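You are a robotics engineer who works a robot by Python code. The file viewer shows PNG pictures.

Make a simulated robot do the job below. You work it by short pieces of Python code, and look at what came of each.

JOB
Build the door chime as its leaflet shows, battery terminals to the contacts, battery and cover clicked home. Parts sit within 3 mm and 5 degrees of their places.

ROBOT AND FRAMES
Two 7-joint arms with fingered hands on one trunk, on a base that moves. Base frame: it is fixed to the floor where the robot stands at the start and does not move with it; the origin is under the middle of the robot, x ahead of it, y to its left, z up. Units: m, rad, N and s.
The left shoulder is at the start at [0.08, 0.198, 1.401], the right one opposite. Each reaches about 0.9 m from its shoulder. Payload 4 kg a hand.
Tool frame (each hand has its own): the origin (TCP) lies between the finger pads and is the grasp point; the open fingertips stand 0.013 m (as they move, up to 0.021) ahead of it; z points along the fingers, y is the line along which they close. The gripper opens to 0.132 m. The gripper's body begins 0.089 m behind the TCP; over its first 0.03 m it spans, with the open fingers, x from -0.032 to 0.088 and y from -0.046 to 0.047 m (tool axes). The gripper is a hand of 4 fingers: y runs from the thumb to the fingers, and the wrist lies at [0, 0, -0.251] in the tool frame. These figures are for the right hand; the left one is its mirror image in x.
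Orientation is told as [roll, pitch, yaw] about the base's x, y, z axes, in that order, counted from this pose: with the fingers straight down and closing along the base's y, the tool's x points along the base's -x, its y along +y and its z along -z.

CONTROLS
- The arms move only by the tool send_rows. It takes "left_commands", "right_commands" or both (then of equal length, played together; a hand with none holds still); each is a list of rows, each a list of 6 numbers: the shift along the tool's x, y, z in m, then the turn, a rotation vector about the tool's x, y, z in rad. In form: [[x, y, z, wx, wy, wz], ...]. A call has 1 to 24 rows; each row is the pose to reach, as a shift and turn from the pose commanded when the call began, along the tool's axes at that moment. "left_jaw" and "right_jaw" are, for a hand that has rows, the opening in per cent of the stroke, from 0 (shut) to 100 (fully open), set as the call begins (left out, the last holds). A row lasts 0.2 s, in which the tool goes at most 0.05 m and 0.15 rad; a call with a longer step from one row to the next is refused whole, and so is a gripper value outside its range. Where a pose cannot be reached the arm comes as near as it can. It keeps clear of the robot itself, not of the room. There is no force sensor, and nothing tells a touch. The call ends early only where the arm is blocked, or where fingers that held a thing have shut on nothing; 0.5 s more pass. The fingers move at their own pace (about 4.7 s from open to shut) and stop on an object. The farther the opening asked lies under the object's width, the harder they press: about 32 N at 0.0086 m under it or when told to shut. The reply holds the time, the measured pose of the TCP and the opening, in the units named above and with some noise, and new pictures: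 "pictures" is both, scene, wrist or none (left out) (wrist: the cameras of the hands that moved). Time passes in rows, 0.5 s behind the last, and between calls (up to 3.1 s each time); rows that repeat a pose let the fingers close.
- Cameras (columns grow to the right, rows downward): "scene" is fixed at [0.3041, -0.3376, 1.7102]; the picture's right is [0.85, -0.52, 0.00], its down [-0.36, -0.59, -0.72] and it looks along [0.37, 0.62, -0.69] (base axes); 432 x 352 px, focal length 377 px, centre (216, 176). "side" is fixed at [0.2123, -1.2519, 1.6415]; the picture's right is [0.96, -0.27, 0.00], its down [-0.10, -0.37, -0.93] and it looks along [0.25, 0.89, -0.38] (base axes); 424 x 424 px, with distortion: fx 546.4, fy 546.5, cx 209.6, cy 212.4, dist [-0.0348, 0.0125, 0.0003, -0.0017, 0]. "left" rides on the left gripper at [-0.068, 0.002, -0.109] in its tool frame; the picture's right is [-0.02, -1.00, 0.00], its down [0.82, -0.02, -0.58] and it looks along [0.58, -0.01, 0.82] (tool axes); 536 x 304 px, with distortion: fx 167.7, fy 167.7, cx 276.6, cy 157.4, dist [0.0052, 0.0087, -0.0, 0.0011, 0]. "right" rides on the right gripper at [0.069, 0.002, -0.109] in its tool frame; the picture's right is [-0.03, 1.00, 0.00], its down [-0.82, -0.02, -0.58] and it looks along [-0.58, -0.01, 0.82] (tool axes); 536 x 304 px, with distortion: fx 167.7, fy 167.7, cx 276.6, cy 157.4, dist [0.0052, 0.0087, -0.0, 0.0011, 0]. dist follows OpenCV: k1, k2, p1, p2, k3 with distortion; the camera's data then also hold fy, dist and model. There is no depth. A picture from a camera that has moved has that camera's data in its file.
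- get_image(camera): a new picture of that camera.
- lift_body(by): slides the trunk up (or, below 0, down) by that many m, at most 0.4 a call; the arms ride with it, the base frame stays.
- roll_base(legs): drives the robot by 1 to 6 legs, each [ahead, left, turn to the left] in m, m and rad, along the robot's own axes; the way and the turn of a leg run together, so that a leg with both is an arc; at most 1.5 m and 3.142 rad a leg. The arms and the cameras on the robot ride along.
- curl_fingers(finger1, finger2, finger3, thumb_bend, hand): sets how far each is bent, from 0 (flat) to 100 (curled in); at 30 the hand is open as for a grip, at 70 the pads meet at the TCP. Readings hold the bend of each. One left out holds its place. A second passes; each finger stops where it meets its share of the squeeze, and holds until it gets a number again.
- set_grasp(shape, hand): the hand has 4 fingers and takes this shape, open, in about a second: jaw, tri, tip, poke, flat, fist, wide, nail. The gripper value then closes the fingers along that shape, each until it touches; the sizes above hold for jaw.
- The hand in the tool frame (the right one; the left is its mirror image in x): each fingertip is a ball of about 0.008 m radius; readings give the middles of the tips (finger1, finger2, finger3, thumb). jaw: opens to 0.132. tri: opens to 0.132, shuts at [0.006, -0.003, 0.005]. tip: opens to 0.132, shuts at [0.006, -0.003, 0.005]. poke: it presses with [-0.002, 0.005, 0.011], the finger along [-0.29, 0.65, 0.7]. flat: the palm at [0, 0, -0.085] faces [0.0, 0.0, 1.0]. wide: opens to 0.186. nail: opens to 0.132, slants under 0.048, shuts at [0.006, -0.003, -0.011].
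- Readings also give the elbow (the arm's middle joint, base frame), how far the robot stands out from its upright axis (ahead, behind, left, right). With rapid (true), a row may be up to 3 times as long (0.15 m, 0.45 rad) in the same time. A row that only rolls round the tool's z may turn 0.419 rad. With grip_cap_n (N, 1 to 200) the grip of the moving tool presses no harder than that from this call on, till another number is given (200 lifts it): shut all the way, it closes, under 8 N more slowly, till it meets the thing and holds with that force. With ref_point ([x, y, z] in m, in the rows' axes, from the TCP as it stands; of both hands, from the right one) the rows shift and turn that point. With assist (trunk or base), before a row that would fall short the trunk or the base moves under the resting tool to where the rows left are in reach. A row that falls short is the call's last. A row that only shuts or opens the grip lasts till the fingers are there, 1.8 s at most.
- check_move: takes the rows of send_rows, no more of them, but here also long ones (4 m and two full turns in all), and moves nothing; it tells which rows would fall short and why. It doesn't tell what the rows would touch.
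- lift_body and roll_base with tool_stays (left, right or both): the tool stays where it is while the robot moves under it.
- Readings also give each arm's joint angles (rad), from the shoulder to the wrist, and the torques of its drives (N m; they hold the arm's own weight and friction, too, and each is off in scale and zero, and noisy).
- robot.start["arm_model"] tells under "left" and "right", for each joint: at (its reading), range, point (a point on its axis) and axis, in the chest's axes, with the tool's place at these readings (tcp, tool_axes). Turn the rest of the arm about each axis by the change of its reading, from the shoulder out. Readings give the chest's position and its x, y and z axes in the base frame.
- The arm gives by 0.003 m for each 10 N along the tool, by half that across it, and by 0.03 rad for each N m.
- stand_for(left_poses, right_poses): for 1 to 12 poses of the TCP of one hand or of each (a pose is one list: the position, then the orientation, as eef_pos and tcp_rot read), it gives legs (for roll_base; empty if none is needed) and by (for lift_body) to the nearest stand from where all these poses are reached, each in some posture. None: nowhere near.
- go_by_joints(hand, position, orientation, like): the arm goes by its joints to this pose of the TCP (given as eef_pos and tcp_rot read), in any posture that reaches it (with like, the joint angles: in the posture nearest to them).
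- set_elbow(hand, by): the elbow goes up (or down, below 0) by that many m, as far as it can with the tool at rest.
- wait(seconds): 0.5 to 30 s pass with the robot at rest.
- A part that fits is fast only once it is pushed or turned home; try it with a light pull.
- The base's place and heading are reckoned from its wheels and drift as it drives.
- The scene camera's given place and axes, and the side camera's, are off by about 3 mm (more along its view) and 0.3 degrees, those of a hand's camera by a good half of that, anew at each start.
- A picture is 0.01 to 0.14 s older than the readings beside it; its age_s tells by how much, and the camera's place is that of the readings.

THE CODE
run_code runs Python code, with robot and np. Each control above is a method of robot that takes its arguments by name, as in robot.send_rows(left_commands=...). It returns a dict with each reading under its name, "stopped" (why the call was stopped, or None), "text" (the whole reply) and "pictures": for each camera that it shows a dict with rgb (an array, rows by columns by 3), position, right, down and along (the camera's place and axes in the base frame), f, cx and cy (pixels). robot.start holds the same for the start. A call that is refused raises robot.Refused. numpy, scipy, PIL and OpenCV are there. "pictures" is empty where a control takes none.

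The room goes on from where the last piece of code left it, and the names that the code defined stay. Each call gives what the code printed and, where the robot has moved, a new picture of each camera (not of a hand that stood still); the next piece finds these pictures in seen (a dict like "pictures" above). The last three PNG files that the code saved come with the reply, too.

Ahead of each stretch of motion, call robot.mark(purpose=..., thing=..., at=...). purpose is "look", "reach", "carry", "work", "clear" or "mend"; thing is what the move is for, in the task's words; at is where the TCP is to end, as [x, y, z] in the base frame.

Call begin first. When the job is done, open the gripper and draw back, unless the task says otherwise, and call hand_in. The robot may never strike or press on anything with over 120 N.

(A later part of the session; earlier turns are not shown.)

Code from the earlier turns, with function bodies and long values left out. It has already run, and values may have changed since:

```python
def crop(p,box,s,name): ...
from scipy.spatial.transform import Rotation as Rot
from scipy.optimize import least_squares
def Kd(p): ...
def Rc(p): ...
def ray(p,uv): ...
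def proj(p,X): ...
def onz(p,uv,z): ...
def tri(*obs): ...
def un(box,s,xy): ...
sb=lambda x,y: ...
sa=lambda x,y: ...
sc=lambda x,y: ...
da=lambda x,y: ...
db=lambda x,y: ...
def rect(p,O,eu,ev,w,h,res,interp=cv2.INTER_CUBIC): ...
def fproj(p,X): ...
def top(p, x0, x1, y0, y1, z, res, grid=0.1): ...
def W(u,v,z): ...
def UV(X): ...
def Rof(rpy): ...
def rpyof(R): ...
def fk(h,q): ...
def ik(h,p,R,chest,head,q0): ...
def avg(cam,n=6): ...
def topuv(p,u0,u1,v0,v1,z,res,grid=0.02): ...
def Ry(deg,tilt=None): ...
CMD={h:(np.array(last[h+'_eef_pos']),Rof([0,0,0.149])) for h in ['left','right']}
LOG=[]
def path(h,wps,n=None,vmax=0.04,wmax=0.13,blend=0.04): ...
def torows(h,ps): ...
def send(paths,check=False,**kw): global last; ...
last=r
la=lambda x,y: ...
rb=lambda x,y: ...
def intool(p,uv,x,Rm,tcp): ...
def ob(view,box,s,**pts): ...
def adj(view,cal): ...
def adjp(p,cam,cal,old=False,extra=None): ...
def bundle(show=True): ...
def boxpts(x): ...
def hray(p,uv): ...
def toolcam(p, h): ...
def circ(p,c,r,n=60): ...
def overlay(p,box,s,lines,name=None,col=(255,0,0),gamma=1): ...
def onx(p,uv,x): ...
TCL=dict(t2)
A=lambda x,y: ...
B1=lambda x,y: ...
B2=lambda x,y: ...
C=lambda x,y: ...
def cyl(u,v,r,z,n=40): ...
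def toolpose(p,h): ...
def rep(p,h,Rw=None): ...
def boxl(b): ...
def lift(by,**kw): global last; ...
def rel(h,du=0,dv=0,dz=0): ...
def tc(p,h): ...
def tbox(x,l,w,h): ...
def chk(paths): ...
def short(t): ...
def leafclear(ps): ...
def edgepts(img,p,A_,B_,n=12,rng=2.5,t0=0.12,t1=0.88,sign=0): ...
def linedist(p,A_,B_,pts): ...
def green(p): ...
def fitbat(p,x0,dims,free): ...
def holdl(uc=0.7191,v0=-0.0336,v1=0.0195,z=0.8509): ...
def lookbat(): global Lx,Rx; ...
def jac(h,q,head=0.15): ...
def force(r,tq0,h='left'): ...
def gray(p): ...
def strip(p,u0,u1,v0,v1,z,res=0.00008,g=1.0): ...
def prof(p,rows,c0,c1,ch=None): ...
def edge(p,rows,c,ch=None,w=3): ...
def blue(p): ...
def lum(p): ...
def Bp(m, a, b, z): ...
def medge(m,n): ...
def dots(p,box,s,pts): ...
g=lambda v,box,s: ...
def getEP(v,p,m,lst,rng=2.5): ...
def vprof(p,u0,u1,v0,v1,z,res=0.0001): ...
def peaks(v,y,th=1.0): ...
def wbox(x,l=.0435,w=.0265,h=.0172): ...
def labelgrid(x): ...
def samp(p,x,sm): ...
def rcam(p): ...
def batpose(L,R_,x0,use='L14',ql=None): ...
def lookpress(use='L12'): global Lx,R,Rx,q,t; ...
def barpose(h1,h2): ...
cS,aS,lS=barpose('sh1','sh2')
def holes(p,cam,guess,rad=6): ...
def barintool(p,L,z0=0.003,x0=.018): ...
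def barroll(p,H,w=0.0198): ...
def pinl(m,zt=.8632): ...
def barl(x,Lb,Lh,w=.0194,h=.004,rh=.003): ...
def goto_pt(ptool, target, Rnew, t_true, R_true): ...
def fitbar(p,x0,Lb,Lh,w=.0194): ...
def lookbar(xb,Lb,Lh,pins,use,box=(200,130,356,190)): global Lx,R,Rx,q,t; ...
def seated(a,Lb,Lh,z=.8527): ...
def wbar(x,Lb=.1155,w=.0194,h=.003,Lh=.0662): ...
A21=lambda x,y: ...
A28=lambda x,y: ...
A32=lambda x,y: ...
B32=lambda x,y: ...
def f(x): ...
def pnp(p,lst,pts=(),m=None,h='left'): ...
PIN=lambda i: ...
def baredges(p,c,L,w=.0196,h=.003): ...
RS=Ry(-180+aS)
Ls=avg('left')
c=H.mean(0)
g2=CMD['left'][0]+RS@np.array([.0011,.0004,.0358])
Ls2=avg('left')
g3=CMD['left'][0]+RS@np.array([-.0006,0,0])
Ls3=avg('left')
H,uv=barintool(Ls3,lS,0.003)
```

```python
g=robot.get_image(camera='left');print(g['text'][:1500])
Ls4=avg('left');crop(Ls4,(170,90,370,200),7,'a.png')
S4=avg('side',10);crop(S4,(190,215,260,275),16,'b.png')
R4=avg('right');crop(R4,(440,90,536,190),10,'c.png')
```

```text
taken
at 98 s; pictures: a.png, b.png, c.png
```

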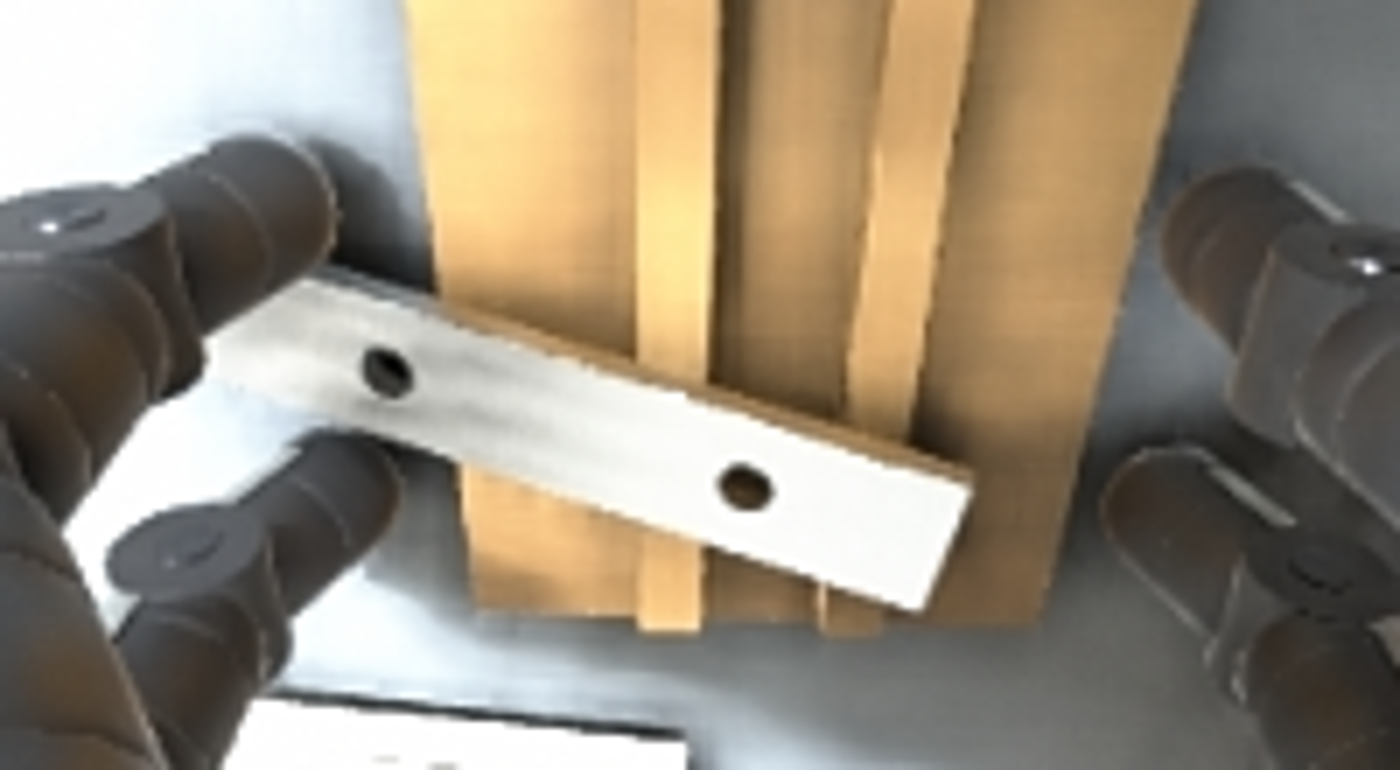

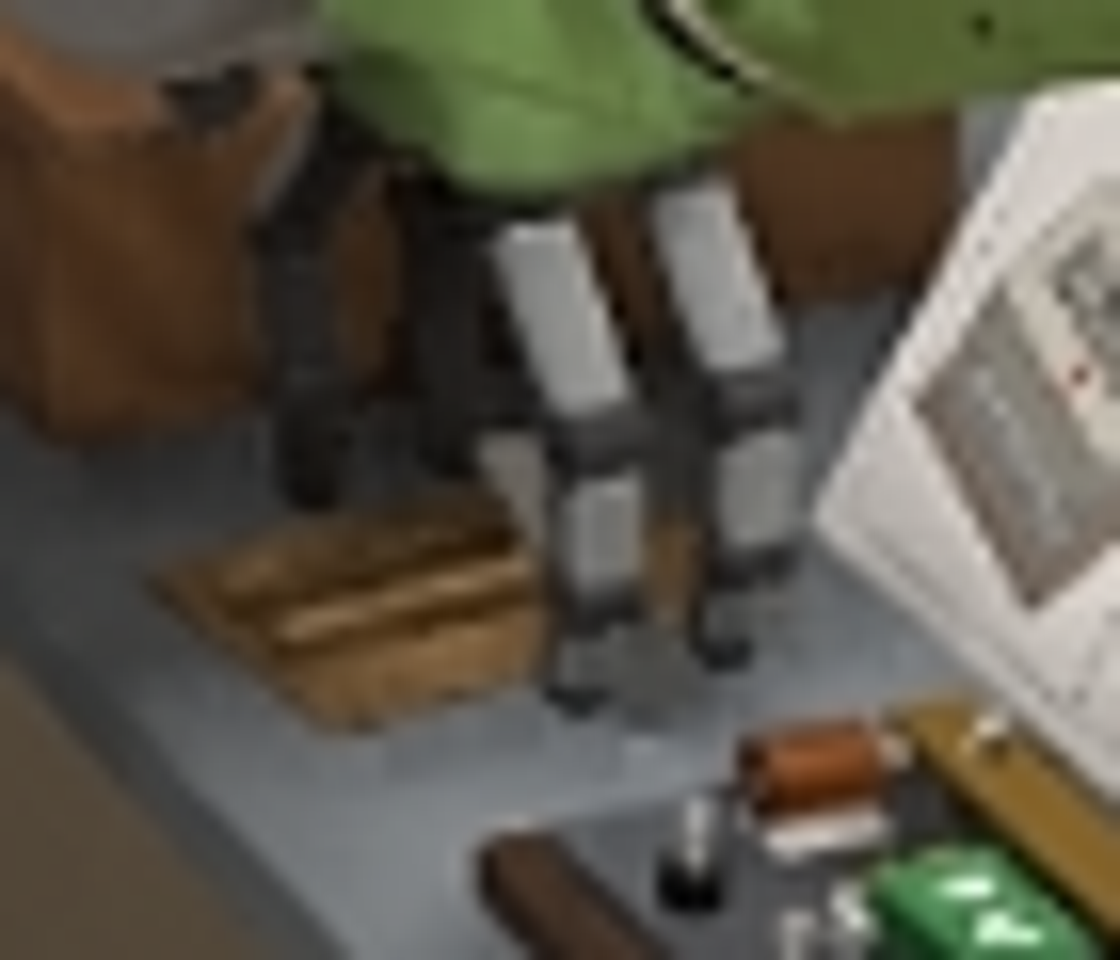

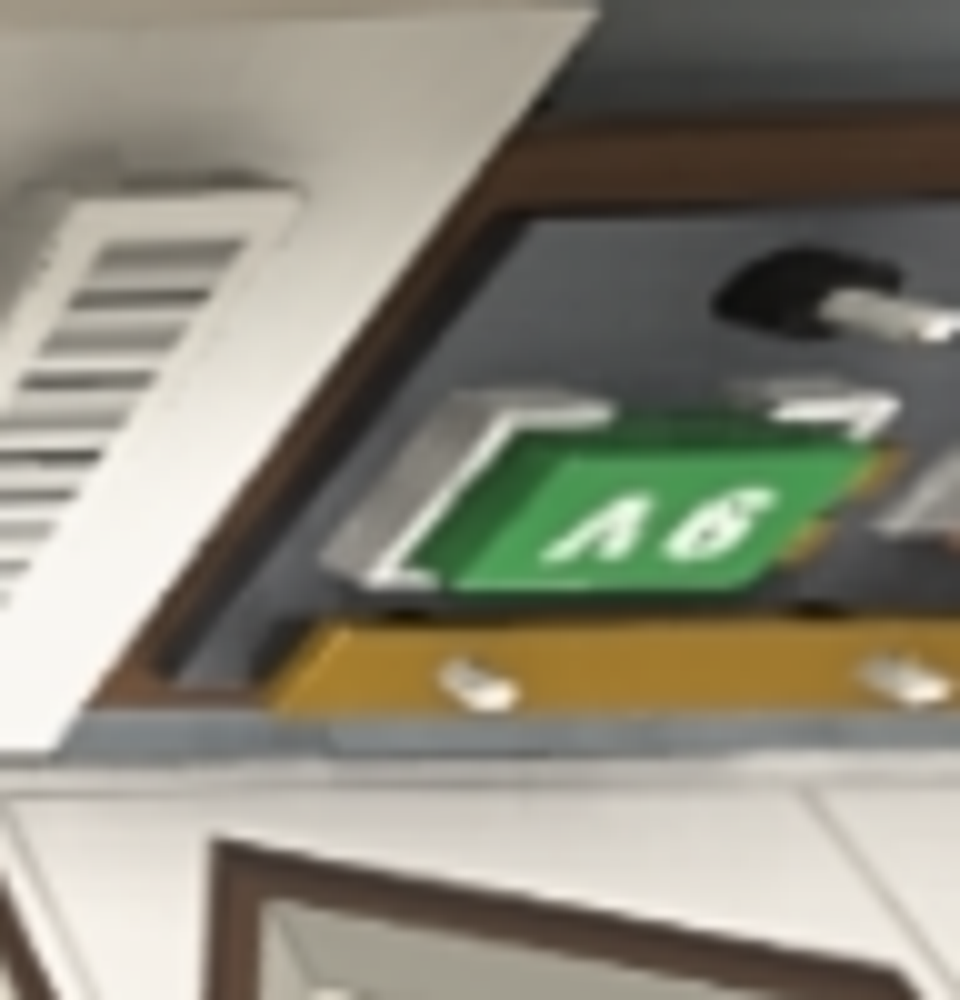

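```python
px=lambda a,b:np.array([170+a/7-.5,90+b/7-.5])
def Tb(x,a,b,c=0): return x[:3]+Rot.from_rotvec(x[3:]).as_matrix()@[a,b,c]
obs=[((0,lS/2),px(387,372)),((0,-lS/2),px(746,487)),((-.0098,-.046),px(973,490)),((.0098,-.046),px(922,612))]
def res(x):
    o=[fproj(TCL,Tb(x,*ab))[0]-uv for ab,uv in obs]
    o.append(linedist(TCL,Tb(x,.0098,.046),Tb(x,.0098,-.046),np.array([px(370,432),px(450,459),px(640,522),px(780,566)])))
    o.append(linedist(TCL,Tb(x,-.0098,.046),Tb(x,-.0098,-.046),np.array([px(320,283),px(450,324),px(690,397),px(850,450)])))
    return np.concatenate(o)
s=least_squares(res,[.006,.024,.005,.2,0,.35]);xs=s.x;print(xs.round(4),np.degrees(Rot.from_rotvec(xs[3:]).as_euler('ZXY')),s.fun.round(2))
for ab in [(0,.046),(0,-.046),(0,0)]: print(ab,Tb(xs,*ab).round(4),Tb(xs,*ab,.003).round(4))
overlay(TCL|{'rgb':Ls4['rgb']},(170,90,370,200),7,barl(xs,.092,lS,h=.003),'a.png');
for a,b in [(638,200),(715,200),(862,200),(945,200),(640,630),(700,632),(825,635),(882,635)]: print(onz(TCL,px(a,b),.0051).round(4))
```

```text
[ 0.0064  0.0222  0.0036  0.2473 -0.0622  0.1767] [10.7719 13.7608 -4.8932] [-0.05  0.2  -0.09  0.25  0.07 -0.19 -0.02  0.03 -0.04  0.08  0.23  0.    0.15  0.13 -0.28  0.05]
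(0, 0.046) [-0.002   0.0661  0.0146] [-0.0021  0.0654  0.0175]
(0, -0.046) [ 0.0147 -0.0217 -0.0073] [ 0.0146 -0.0224 -0.0044]
(0, 0) [0.0064 0.0222 0.0036] [0.0063 0.0215 0.0065]
[-0.0213  0.0129  0.0051]
[-0.0214  0.005   0.0051]
[-0.0218 -0.0102  0.0051]
[-0.022  -0.0188  0.0051]
[0.0388 0.0145 0.0051]
[0.0389 0.0065 0.0051]
[ 0.0391 -0.0101  0.0051]
[ 0.0389 -0.0177  0.0051]
at 98 s; pictures: a.png
```

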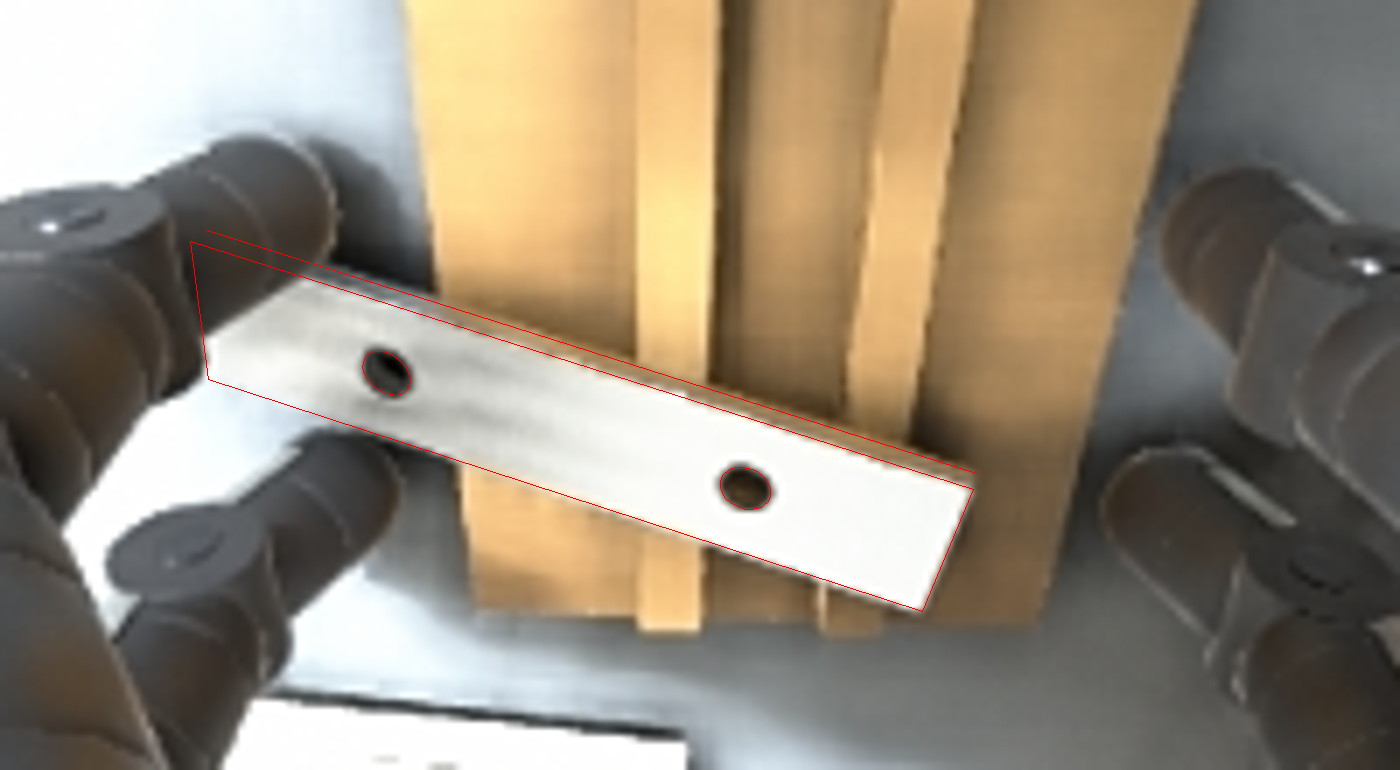

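```python
G0=(CMD['left'][0].copy(),CMD['left'][1].copy());xs0=xs.copy()
robot.mark(purpose='mend',thing='steel bar',at=(G0[0]+G0[1]@np.array([-.01,.008,0])).tolist())
r=send({'left':path('left',[(rel('left',0,0,.018),None)],n=3)})
Ls5=avg('left')
def intool(x,Gfrom,Gto):
    p=Gto[1].T@(Gfrom[0]+Gfrom[1]@x[:3]-Gto[0]);Rr=Gto[1].T@Gfrom[1]@Rot.from_rotvec(x[3:]).as_matrix()
    return np.r_[p,Rot.from_matrix(Rr).as_rotvec()]
xs=intool(xs0,G0,CMD['left'])
overlay(TCL|{'rgb':Ls5['rgb']},(170,70,370,200),7,barl(xs,.092,lS,h=.003),'a.png');
```

```text
left cmd [0.7289 0.2147 0.8557] meas [0.7282 0.2127 0.8558] bycam [0.7262 0.2136 0.8557] rot err [ 0.004  0.001 -0.001] w 0.0861
  q [-0.681, -0.613, 1.131, 1.312, 0.85, -2.314, 0.084] tq [0.69, 5.23, 10.16, 6.05, 0.03, -0.08, 0.04] bend [44.0, 44.0, 44.0, 44.0] 
  tips [[-0.0186, 0.0504, 0.005], [0.0182, 0.0502, 0.0043], [0.0174, -0.05, 0.0051], [-0.0182, -0.0497, 0.0046]]
stopped None clock 99.4 chest [0.361, 0.2733, 1.3293]
["left joints allow a turn about the tool's z of: [3.491, -2.967]"]
at 99 s; pictures: scene, left, side, a.png
```

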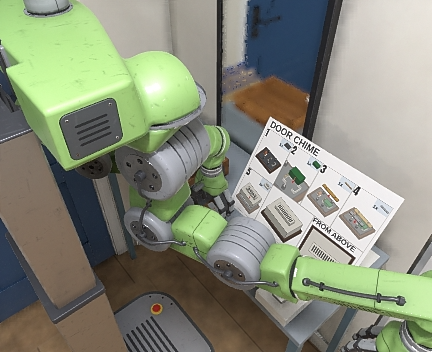

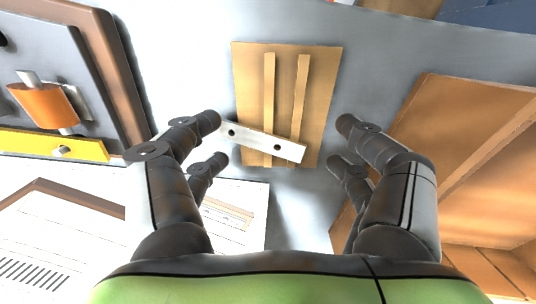

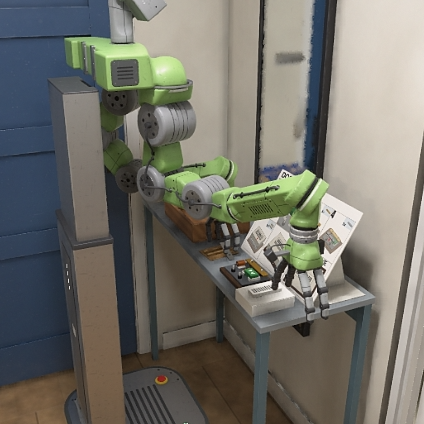

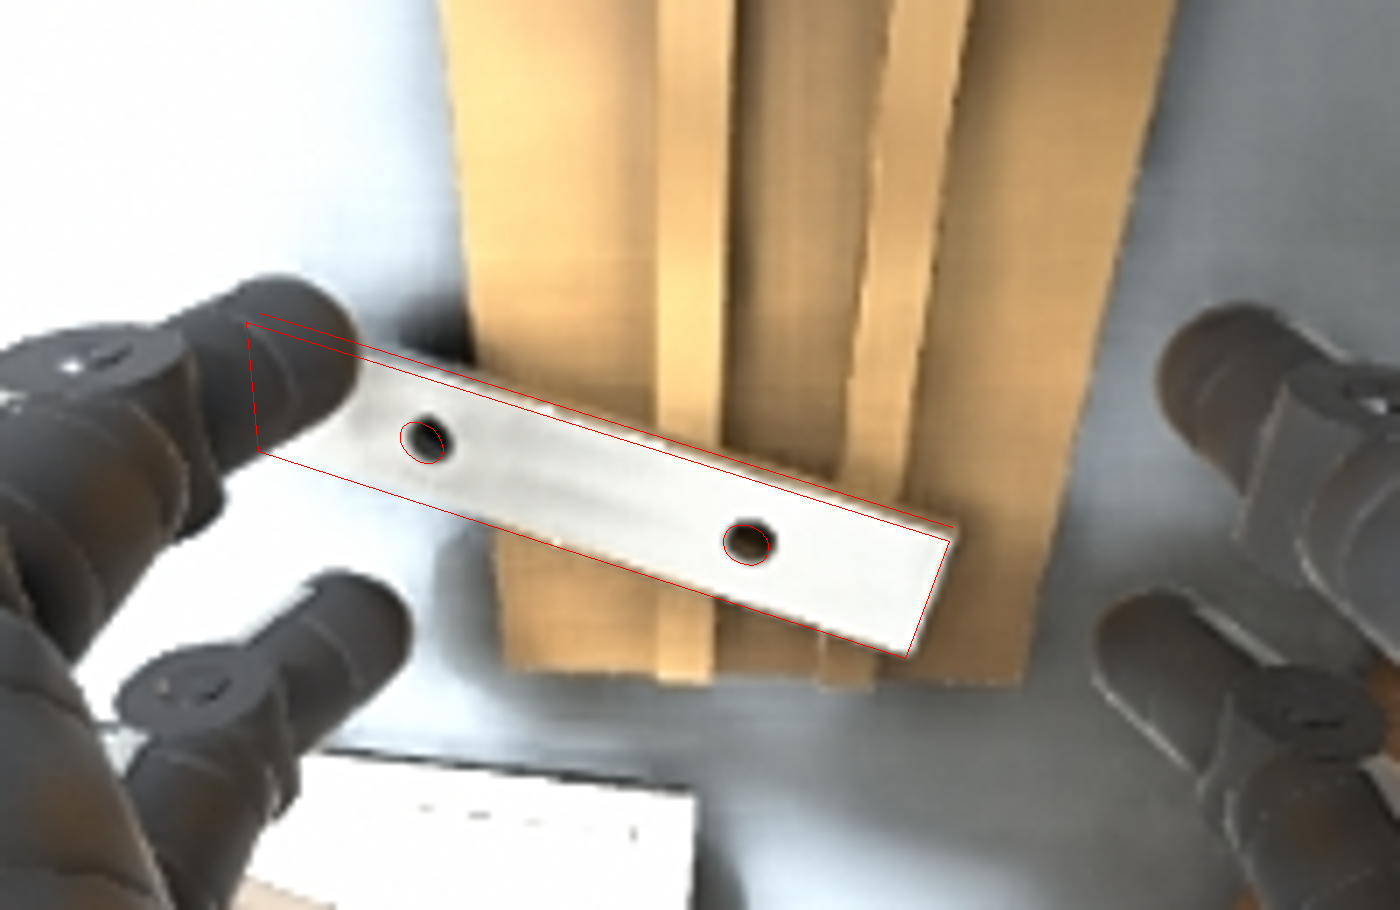

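```python
G5=(CMD['left'][0].copy(),CMD['left'][1].copy())
RM=G5[1]@Rot.from_rotvec([0,0,np.radians(10.8)]).as_matrix()
E0=G5[0]+G5[1]@np.array([-.0025,.0655,0])
def Ms(s,z): return E0+RM@np.array([-.0182,-s,z])
print(UV(Ms(.055,.0205)))
ps=path('left',[(Ms(.055,.002),RM)],n=4)
CM=CMD['left'];CMD['left']=ps[-1];ps+=path('left',[(Ms(.055,.0205),RM)],n=4);CMD['left']=CM
r=send({'left':ps},left_jaw=92)
Ls6=avg('left');xs=intool(xs0,G0,CMD['left'])
overlay(TCL|{'rgb':Ls6['rgb']},(150,70,400,200),6,barl(xs,.092,lS,h=.003),'a.png');
```

```text
[0.72   0.2054 0.8352]
left cmd [0.72   0.2054 0.8352] meas [0.7165 0.2048 0.8343] bycam [0.718  0.2065 0.8351] rot err [ 0.002 -0.002  0.005] w 0.1222
  q [-0.719, -0.585, 1.045, 1.33, 0.801, -2.243, -0.106] tq [0.68, 5.02, 10.35, 6.68, -0.07, 0.02, 0.02] bend [33.0, 33.0, 33.0, 33.0] 
  tips [[-0.0182, 0.0685, 0.0062], [0.0184, 0.068, 0.0054], [0.018, -0.0684, 0.006], [-0.0185, -0.0682, 0.0062]]
stopped None clock 101.4 chest [0.361, 0.2733, 1.3293]
["left joints allow a turn about the tool's z of: [3.142, -3.316]"]
at 101 s; pictures: scene, left, side, a.png
```

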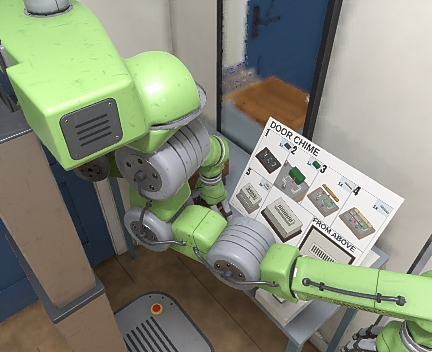

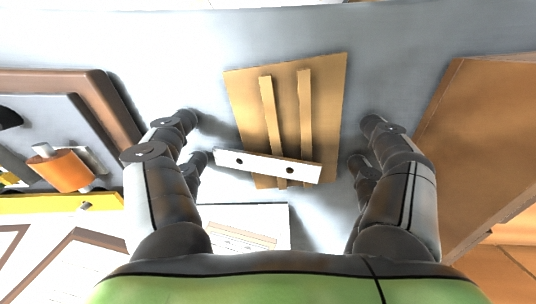

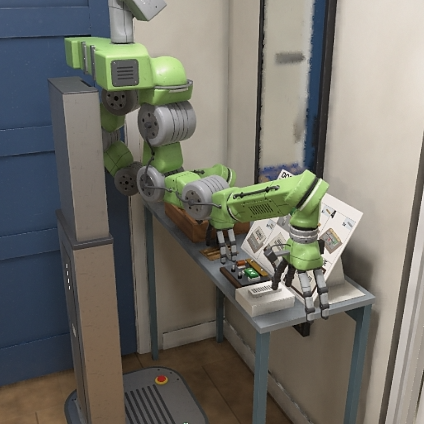

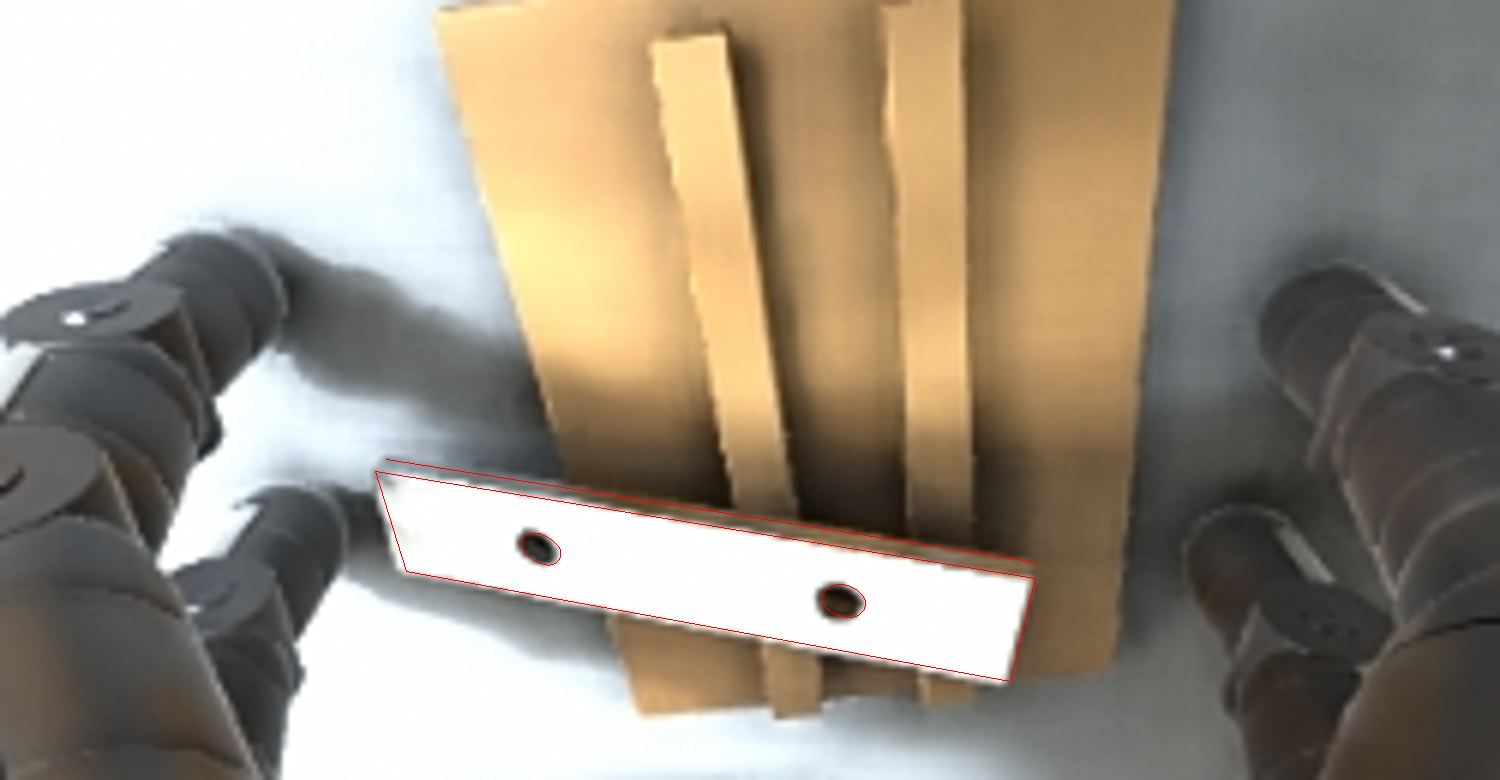

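```python
r=send({'left':path('left',[(Ms(.0635,.0205),RM)],n=7)},left_jaw=69,grip_cap_n=6)
Ls7=avg('left');xs=intool(xs0,G0,CMD['left'])
overlay(TCL|{'rgb':Ls7['rgb']},(150,70,400,210),6,barl(xs,.092,lS,h=.003),'a.png');
```

```text
left cmd [0.7205 0.2139 0.8352] meas [0.7184 0.2118 0.8347] bycam [0.7189 0.2117 0.8354] rot err [ 0.001 -0.002  0.005] w 0.0915
  q [-0.7, -0.597, 1.045, 1.342, 0.801, -2.244, -0.126] tq [0.36, 4.45, 10.17, 6.55, -0.11, -0.01, 0.01] bend [42.0, 42.0, 42.0, 42.0] 
  tips [[-0.0181, 0.0536, 0.0054], [0.0178, 0.0537, 0.0047], [0.0176, -0.054, 0.0047], [-0.0178, -0.0527, 0.0053]]
stopped None clock 104.1 chest [0.361, 0.2733, 1.3293]
["left joints allow a turn about the tool's z of: [3.142, -3.316]"]
at 104 s; pictures: scene, left, side, a.png
```

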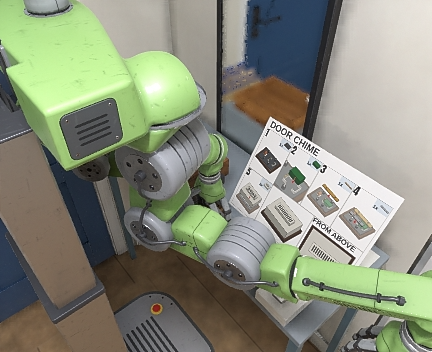

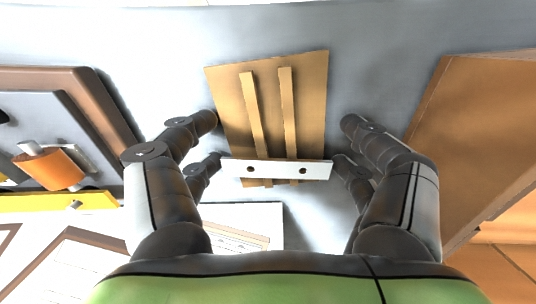

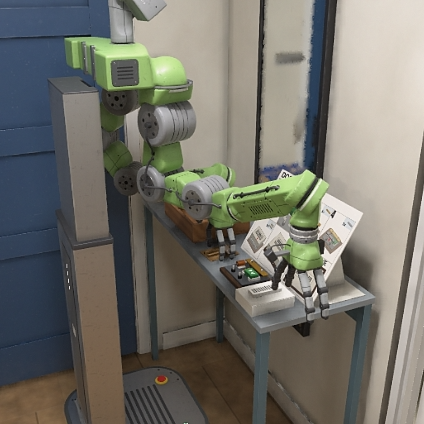

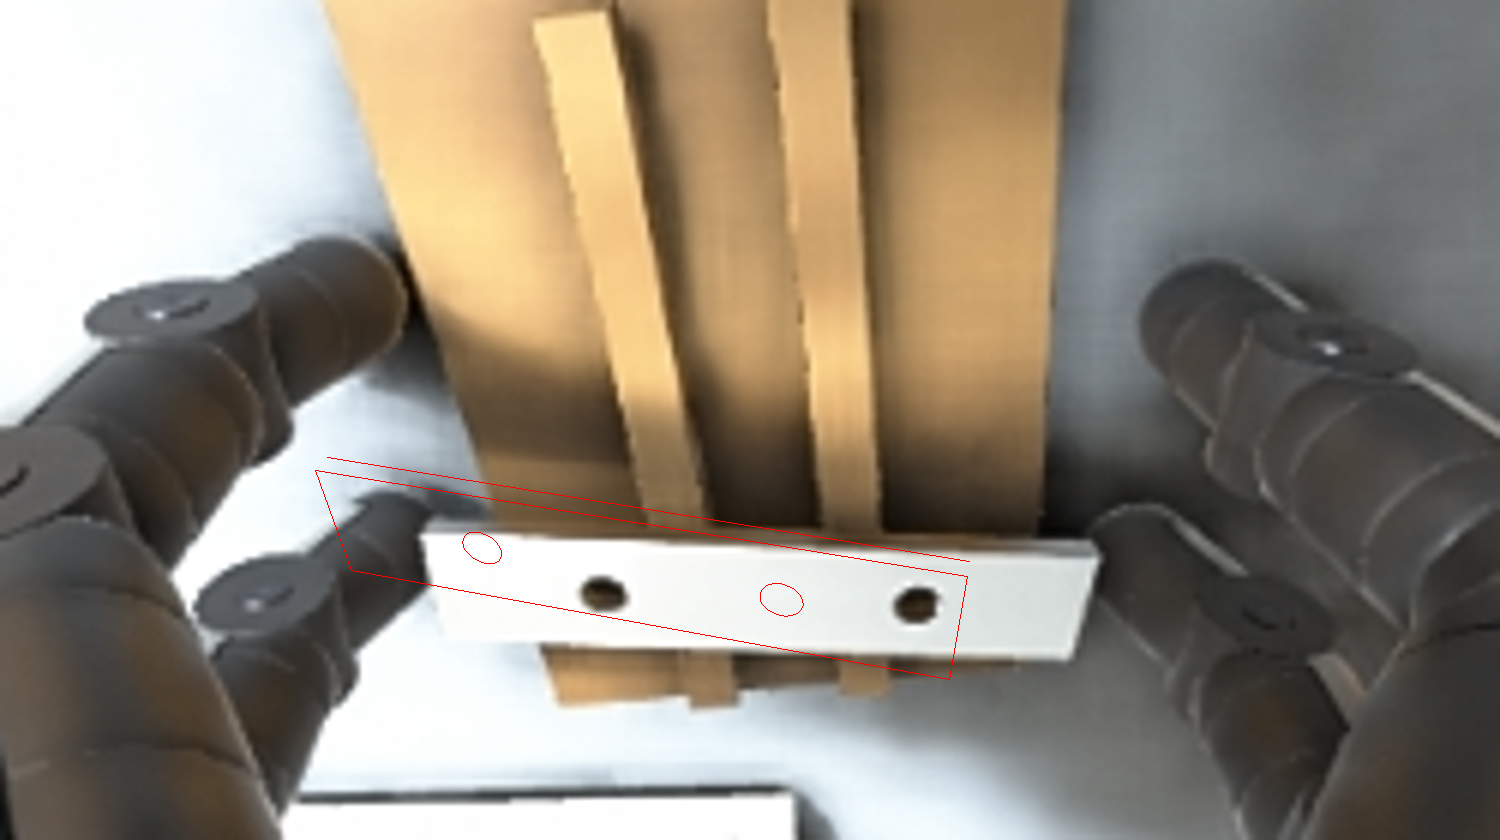

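```python
H,uv=barintool(Ls7,lS,0.001,x0=.023);barroll(Ls7,H)
c=H.mean(0);yw=np.arctan2(-(H[0,0]-H[1,0]),H[0,1]-H[1,1]);print(c,np.degrees(yw))
tt=np.linspace(0,2*np.pi,30)
tips=[[np.array(tp)+[.008*np.cos(a),.008*np.sin(a),0] for a in tt] for tp in last['left_fingertips']]
overlay(TCL|{'rgb':Ls7['rgb']},(170,100,380,200),7,barl(np.r_[c,0,0,yw],.092,lS,h=.003)+tips,'a.png');
crop(LOG[-1][3],(170,100,380,200),7,'b.png')
```

```text
holes px [[250.16, 168.57], [302.29, 170.4]] tool [[0.0218, 0.0227, 0.0], [0.0227, -0.0216, 0.0]]
edges x [0.0129 0.032 ] width 0.01905 mid-hole 0.00019
[0.0223 0.0006 0.    ] 1.206859425502178
at 104 s; pictures: a.png, b.png
```

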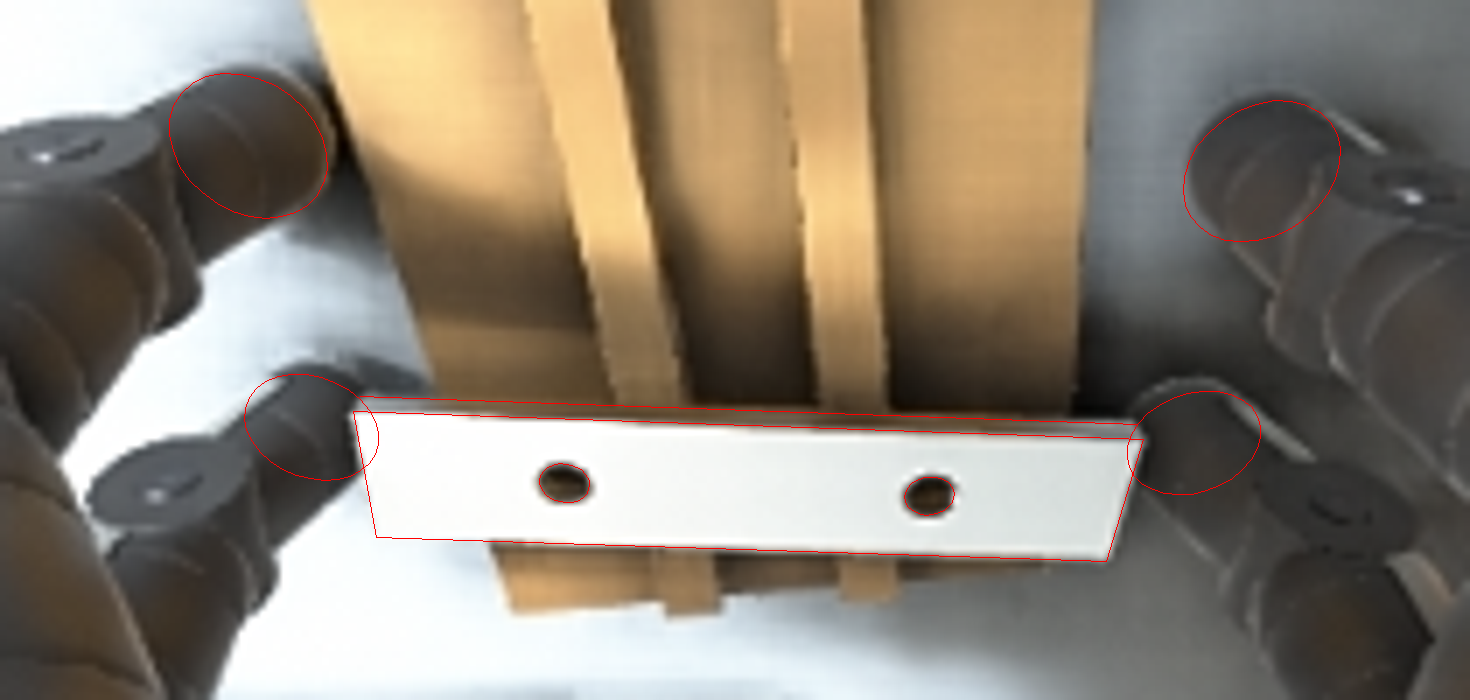

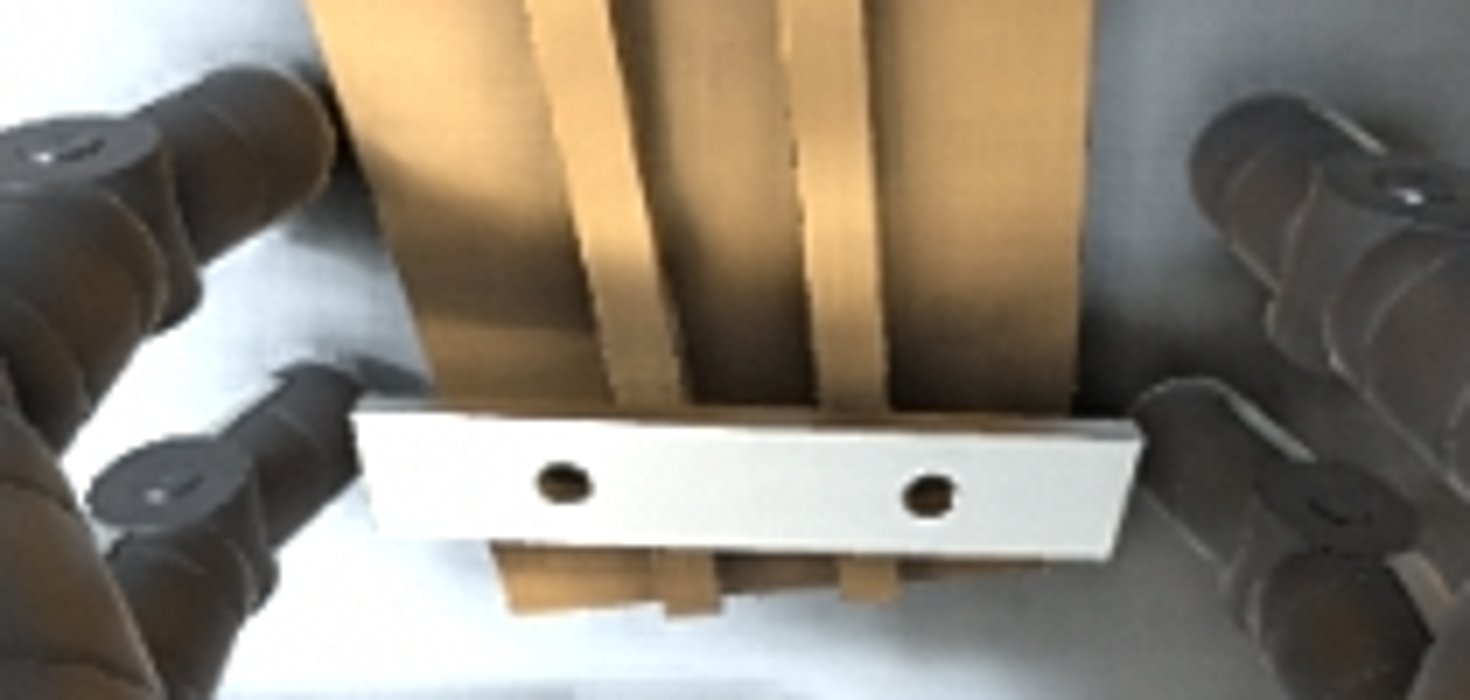

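```python
RM2=RM@Rot.from_rotvec([0,0,np.radians(1.0)]).as_matrix()
g4=CMD['left'][0]+RM@np.array([.0042,.0003,-.0005])
r=send({'left':[CMD['left']]+path('left',[(g4,RM2)],n=2)},left_jaw=76)
Ls8=avg('left')
def showbar(p,x0=.018,z0=.001):
    global H,c,yw
    H,uv=barintool(p,lS,z0,x0=x0);barroll(p,H)
    c=H.mean(0);yw=np.arctan2(-(H[0,0]-H[1,0]),H[0,1]-H[1,1]);print(c,np.degrees(yw))
    tips=[[np.array(tp)+[.008*np.cos(a),.008*np.sin(a),0] for a in tt] for tp in last['left_fingertips']]
    overlay(TCL|{'rgb':p['rgb']},(170,100,380,200),7,barl(np.r_[c,0,0,yw],.092,lS,h=.003)+tips,'a.png')
showbar(Ls8,.019)
```

```text
left cmd [0.7247 0.2133 0.8357] meas [0.7221 0.2119 0.8362] bycam [0.7226 0.2108 0.8345] rot err [0.006 0.003 0.004] w 0.0997
  q [-0.695, -0.583, 1.044, 1.33, 0.806, -2.251, -0.145] tq [0.21, 5.3, 9.91, 6.63, -0.1, 0.01, -0.03] bend [40.0, 40.0, 40.0, 40.0] 
  tips [[-0.0181, 0.058, 0.0056], [0.0179, 0.0583, 0.0048], [0.0176, -0.0583, 0.0048], [-0.0174, -0.0576, 0.0049]]
stopped None clock 105.5 chest [0.3611, 0.2733, 1.3293]
["left joints allow a turn about the tool's z of: [3.142, -3.316]"]
holes px [[250.52, 166.22], [303.21, 166.99]] tool [[0.0195, 0.0223, 0.0003], [0.0193, -0.022, 0.0003]]
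edges x [0.0099 0.0291] width 0.01917 mid-hole 0.00013
[0.0194 0.0001 0.0003] -0.3121200991141196
at 106 s; pictures: scene, left, side, a.png
```

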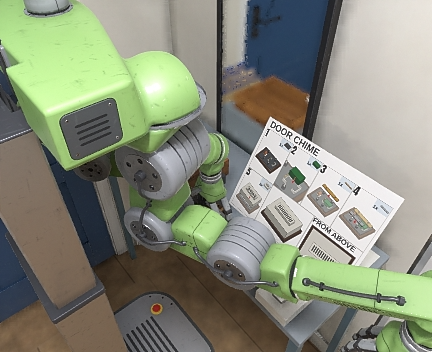

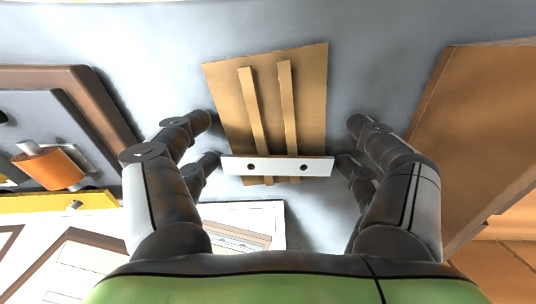

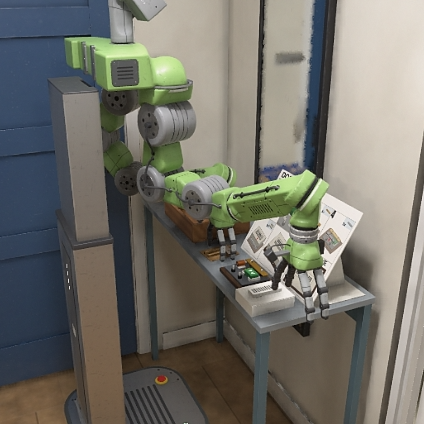

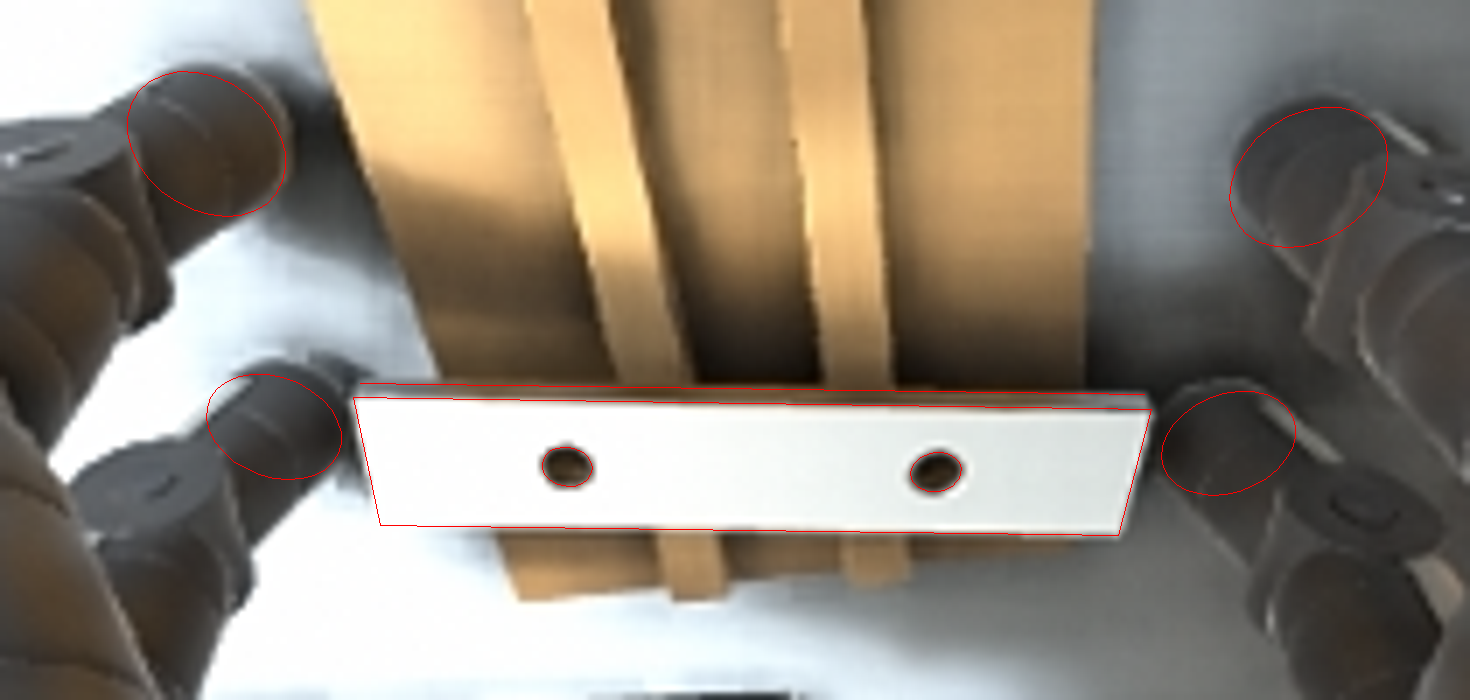

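```python
g5=CMD['left'][0]+RM2@np.array([.0015,0,0])
robot.mark(purpose='reach',thing='steel bar',at=g5.tolist())
r=send({'left':[(g5,RM2)]*3},left_jaw=65,grip_cap_n=7)
Ls9=avg('left');showbar(Ls9,.018)
```

```text
left cmd [0.7262 0.2132 0.8357] meas [0.7248 0.2119 0.8349] bycam [0.7237 0.2118 0.8364] rot err [0.005 0.001 0.004] w 0.085
  q [-0.693, -0.579, 1.045, 1.328, 0.806, -2.251, -0.147] tq [0.46, 5.22, 10.54, 6.37, -0.06, -0.12, 0.03] bend [47.0, 44.0, 44.0, 43.0] 
  tips [[-0.018, 0.0464, 0.0047], [0.0171, 0.0511, 0.0051], [0.0181, -0.0504, 0.0044], [-0.018, -0.05, 0.006]]
stopped None clock 106.6 chest [0.3611, 0.2733, 1.3293]
["left joints allow a turn about the tool's z of: [2.967, -3.316]"]
holes px [[248.66, 160.83], [303.21, 162.46]] tool [[0.0128, 0.0232, -0.0012], [0.0134, -0.0211, -0.0012]]
edges x [0.003  0.0235] width 0.02055 mid-hole 0.00019
[ 0.0131  0.001  -0.0012] 0.7578029052391482
at 107 s; pictures: scene, left, side, a.png
```

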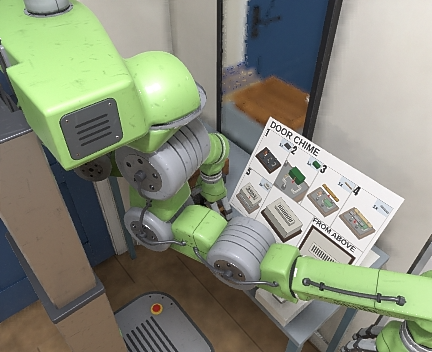

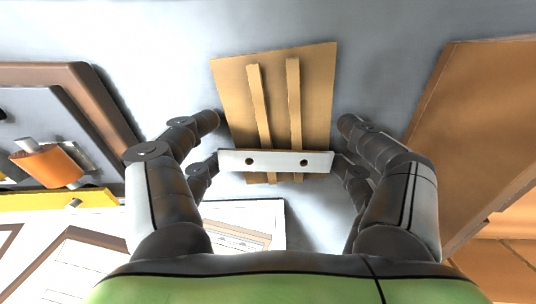

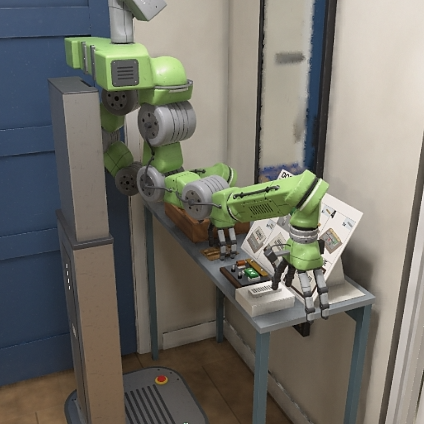

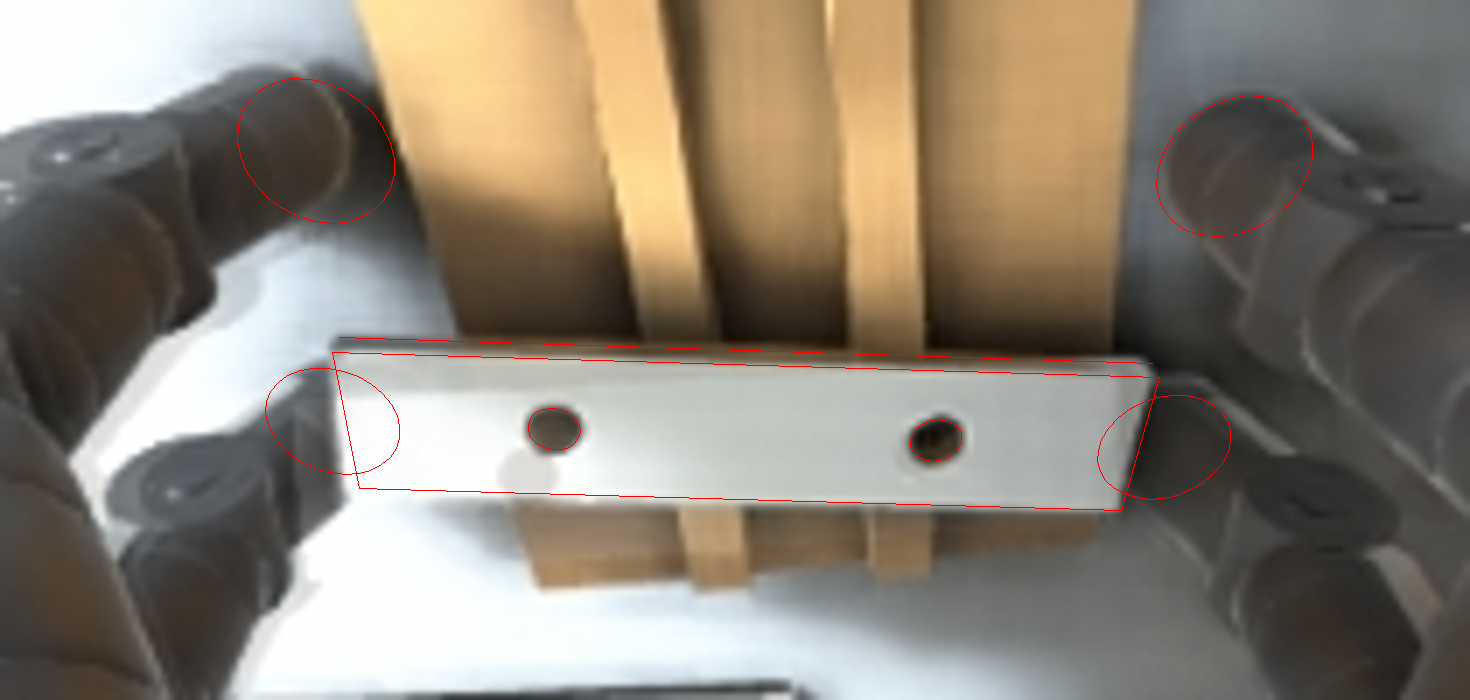

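```python
Ls10=avg('left');showbar(Ls10,.013)
crop(LOG[-1][3],(130,30,400,220),5,'b.png');crop(Ls10,(130,30,400,220),5,'c.png')
g=robot.get_image(camera='left');print({k:v for k,v in g.items() if k!='pictures'})
```

```text
holes px [[248.79, 160.83], [303.39, 162.34]] tool [[0.0127, 0.023, -0.0012], [0.0132, -0.0212, -0.0012]]
edges x [0.003  0.0234] width 0.02038 mid-hole 0.00024
[ 0.013   0.0009 -0.0012] 0.5968787477246058
{'stopped': None, 'text': 'taken', 'taken': ''}
at 107 s; pictures: a.png, b.png, c.png
```

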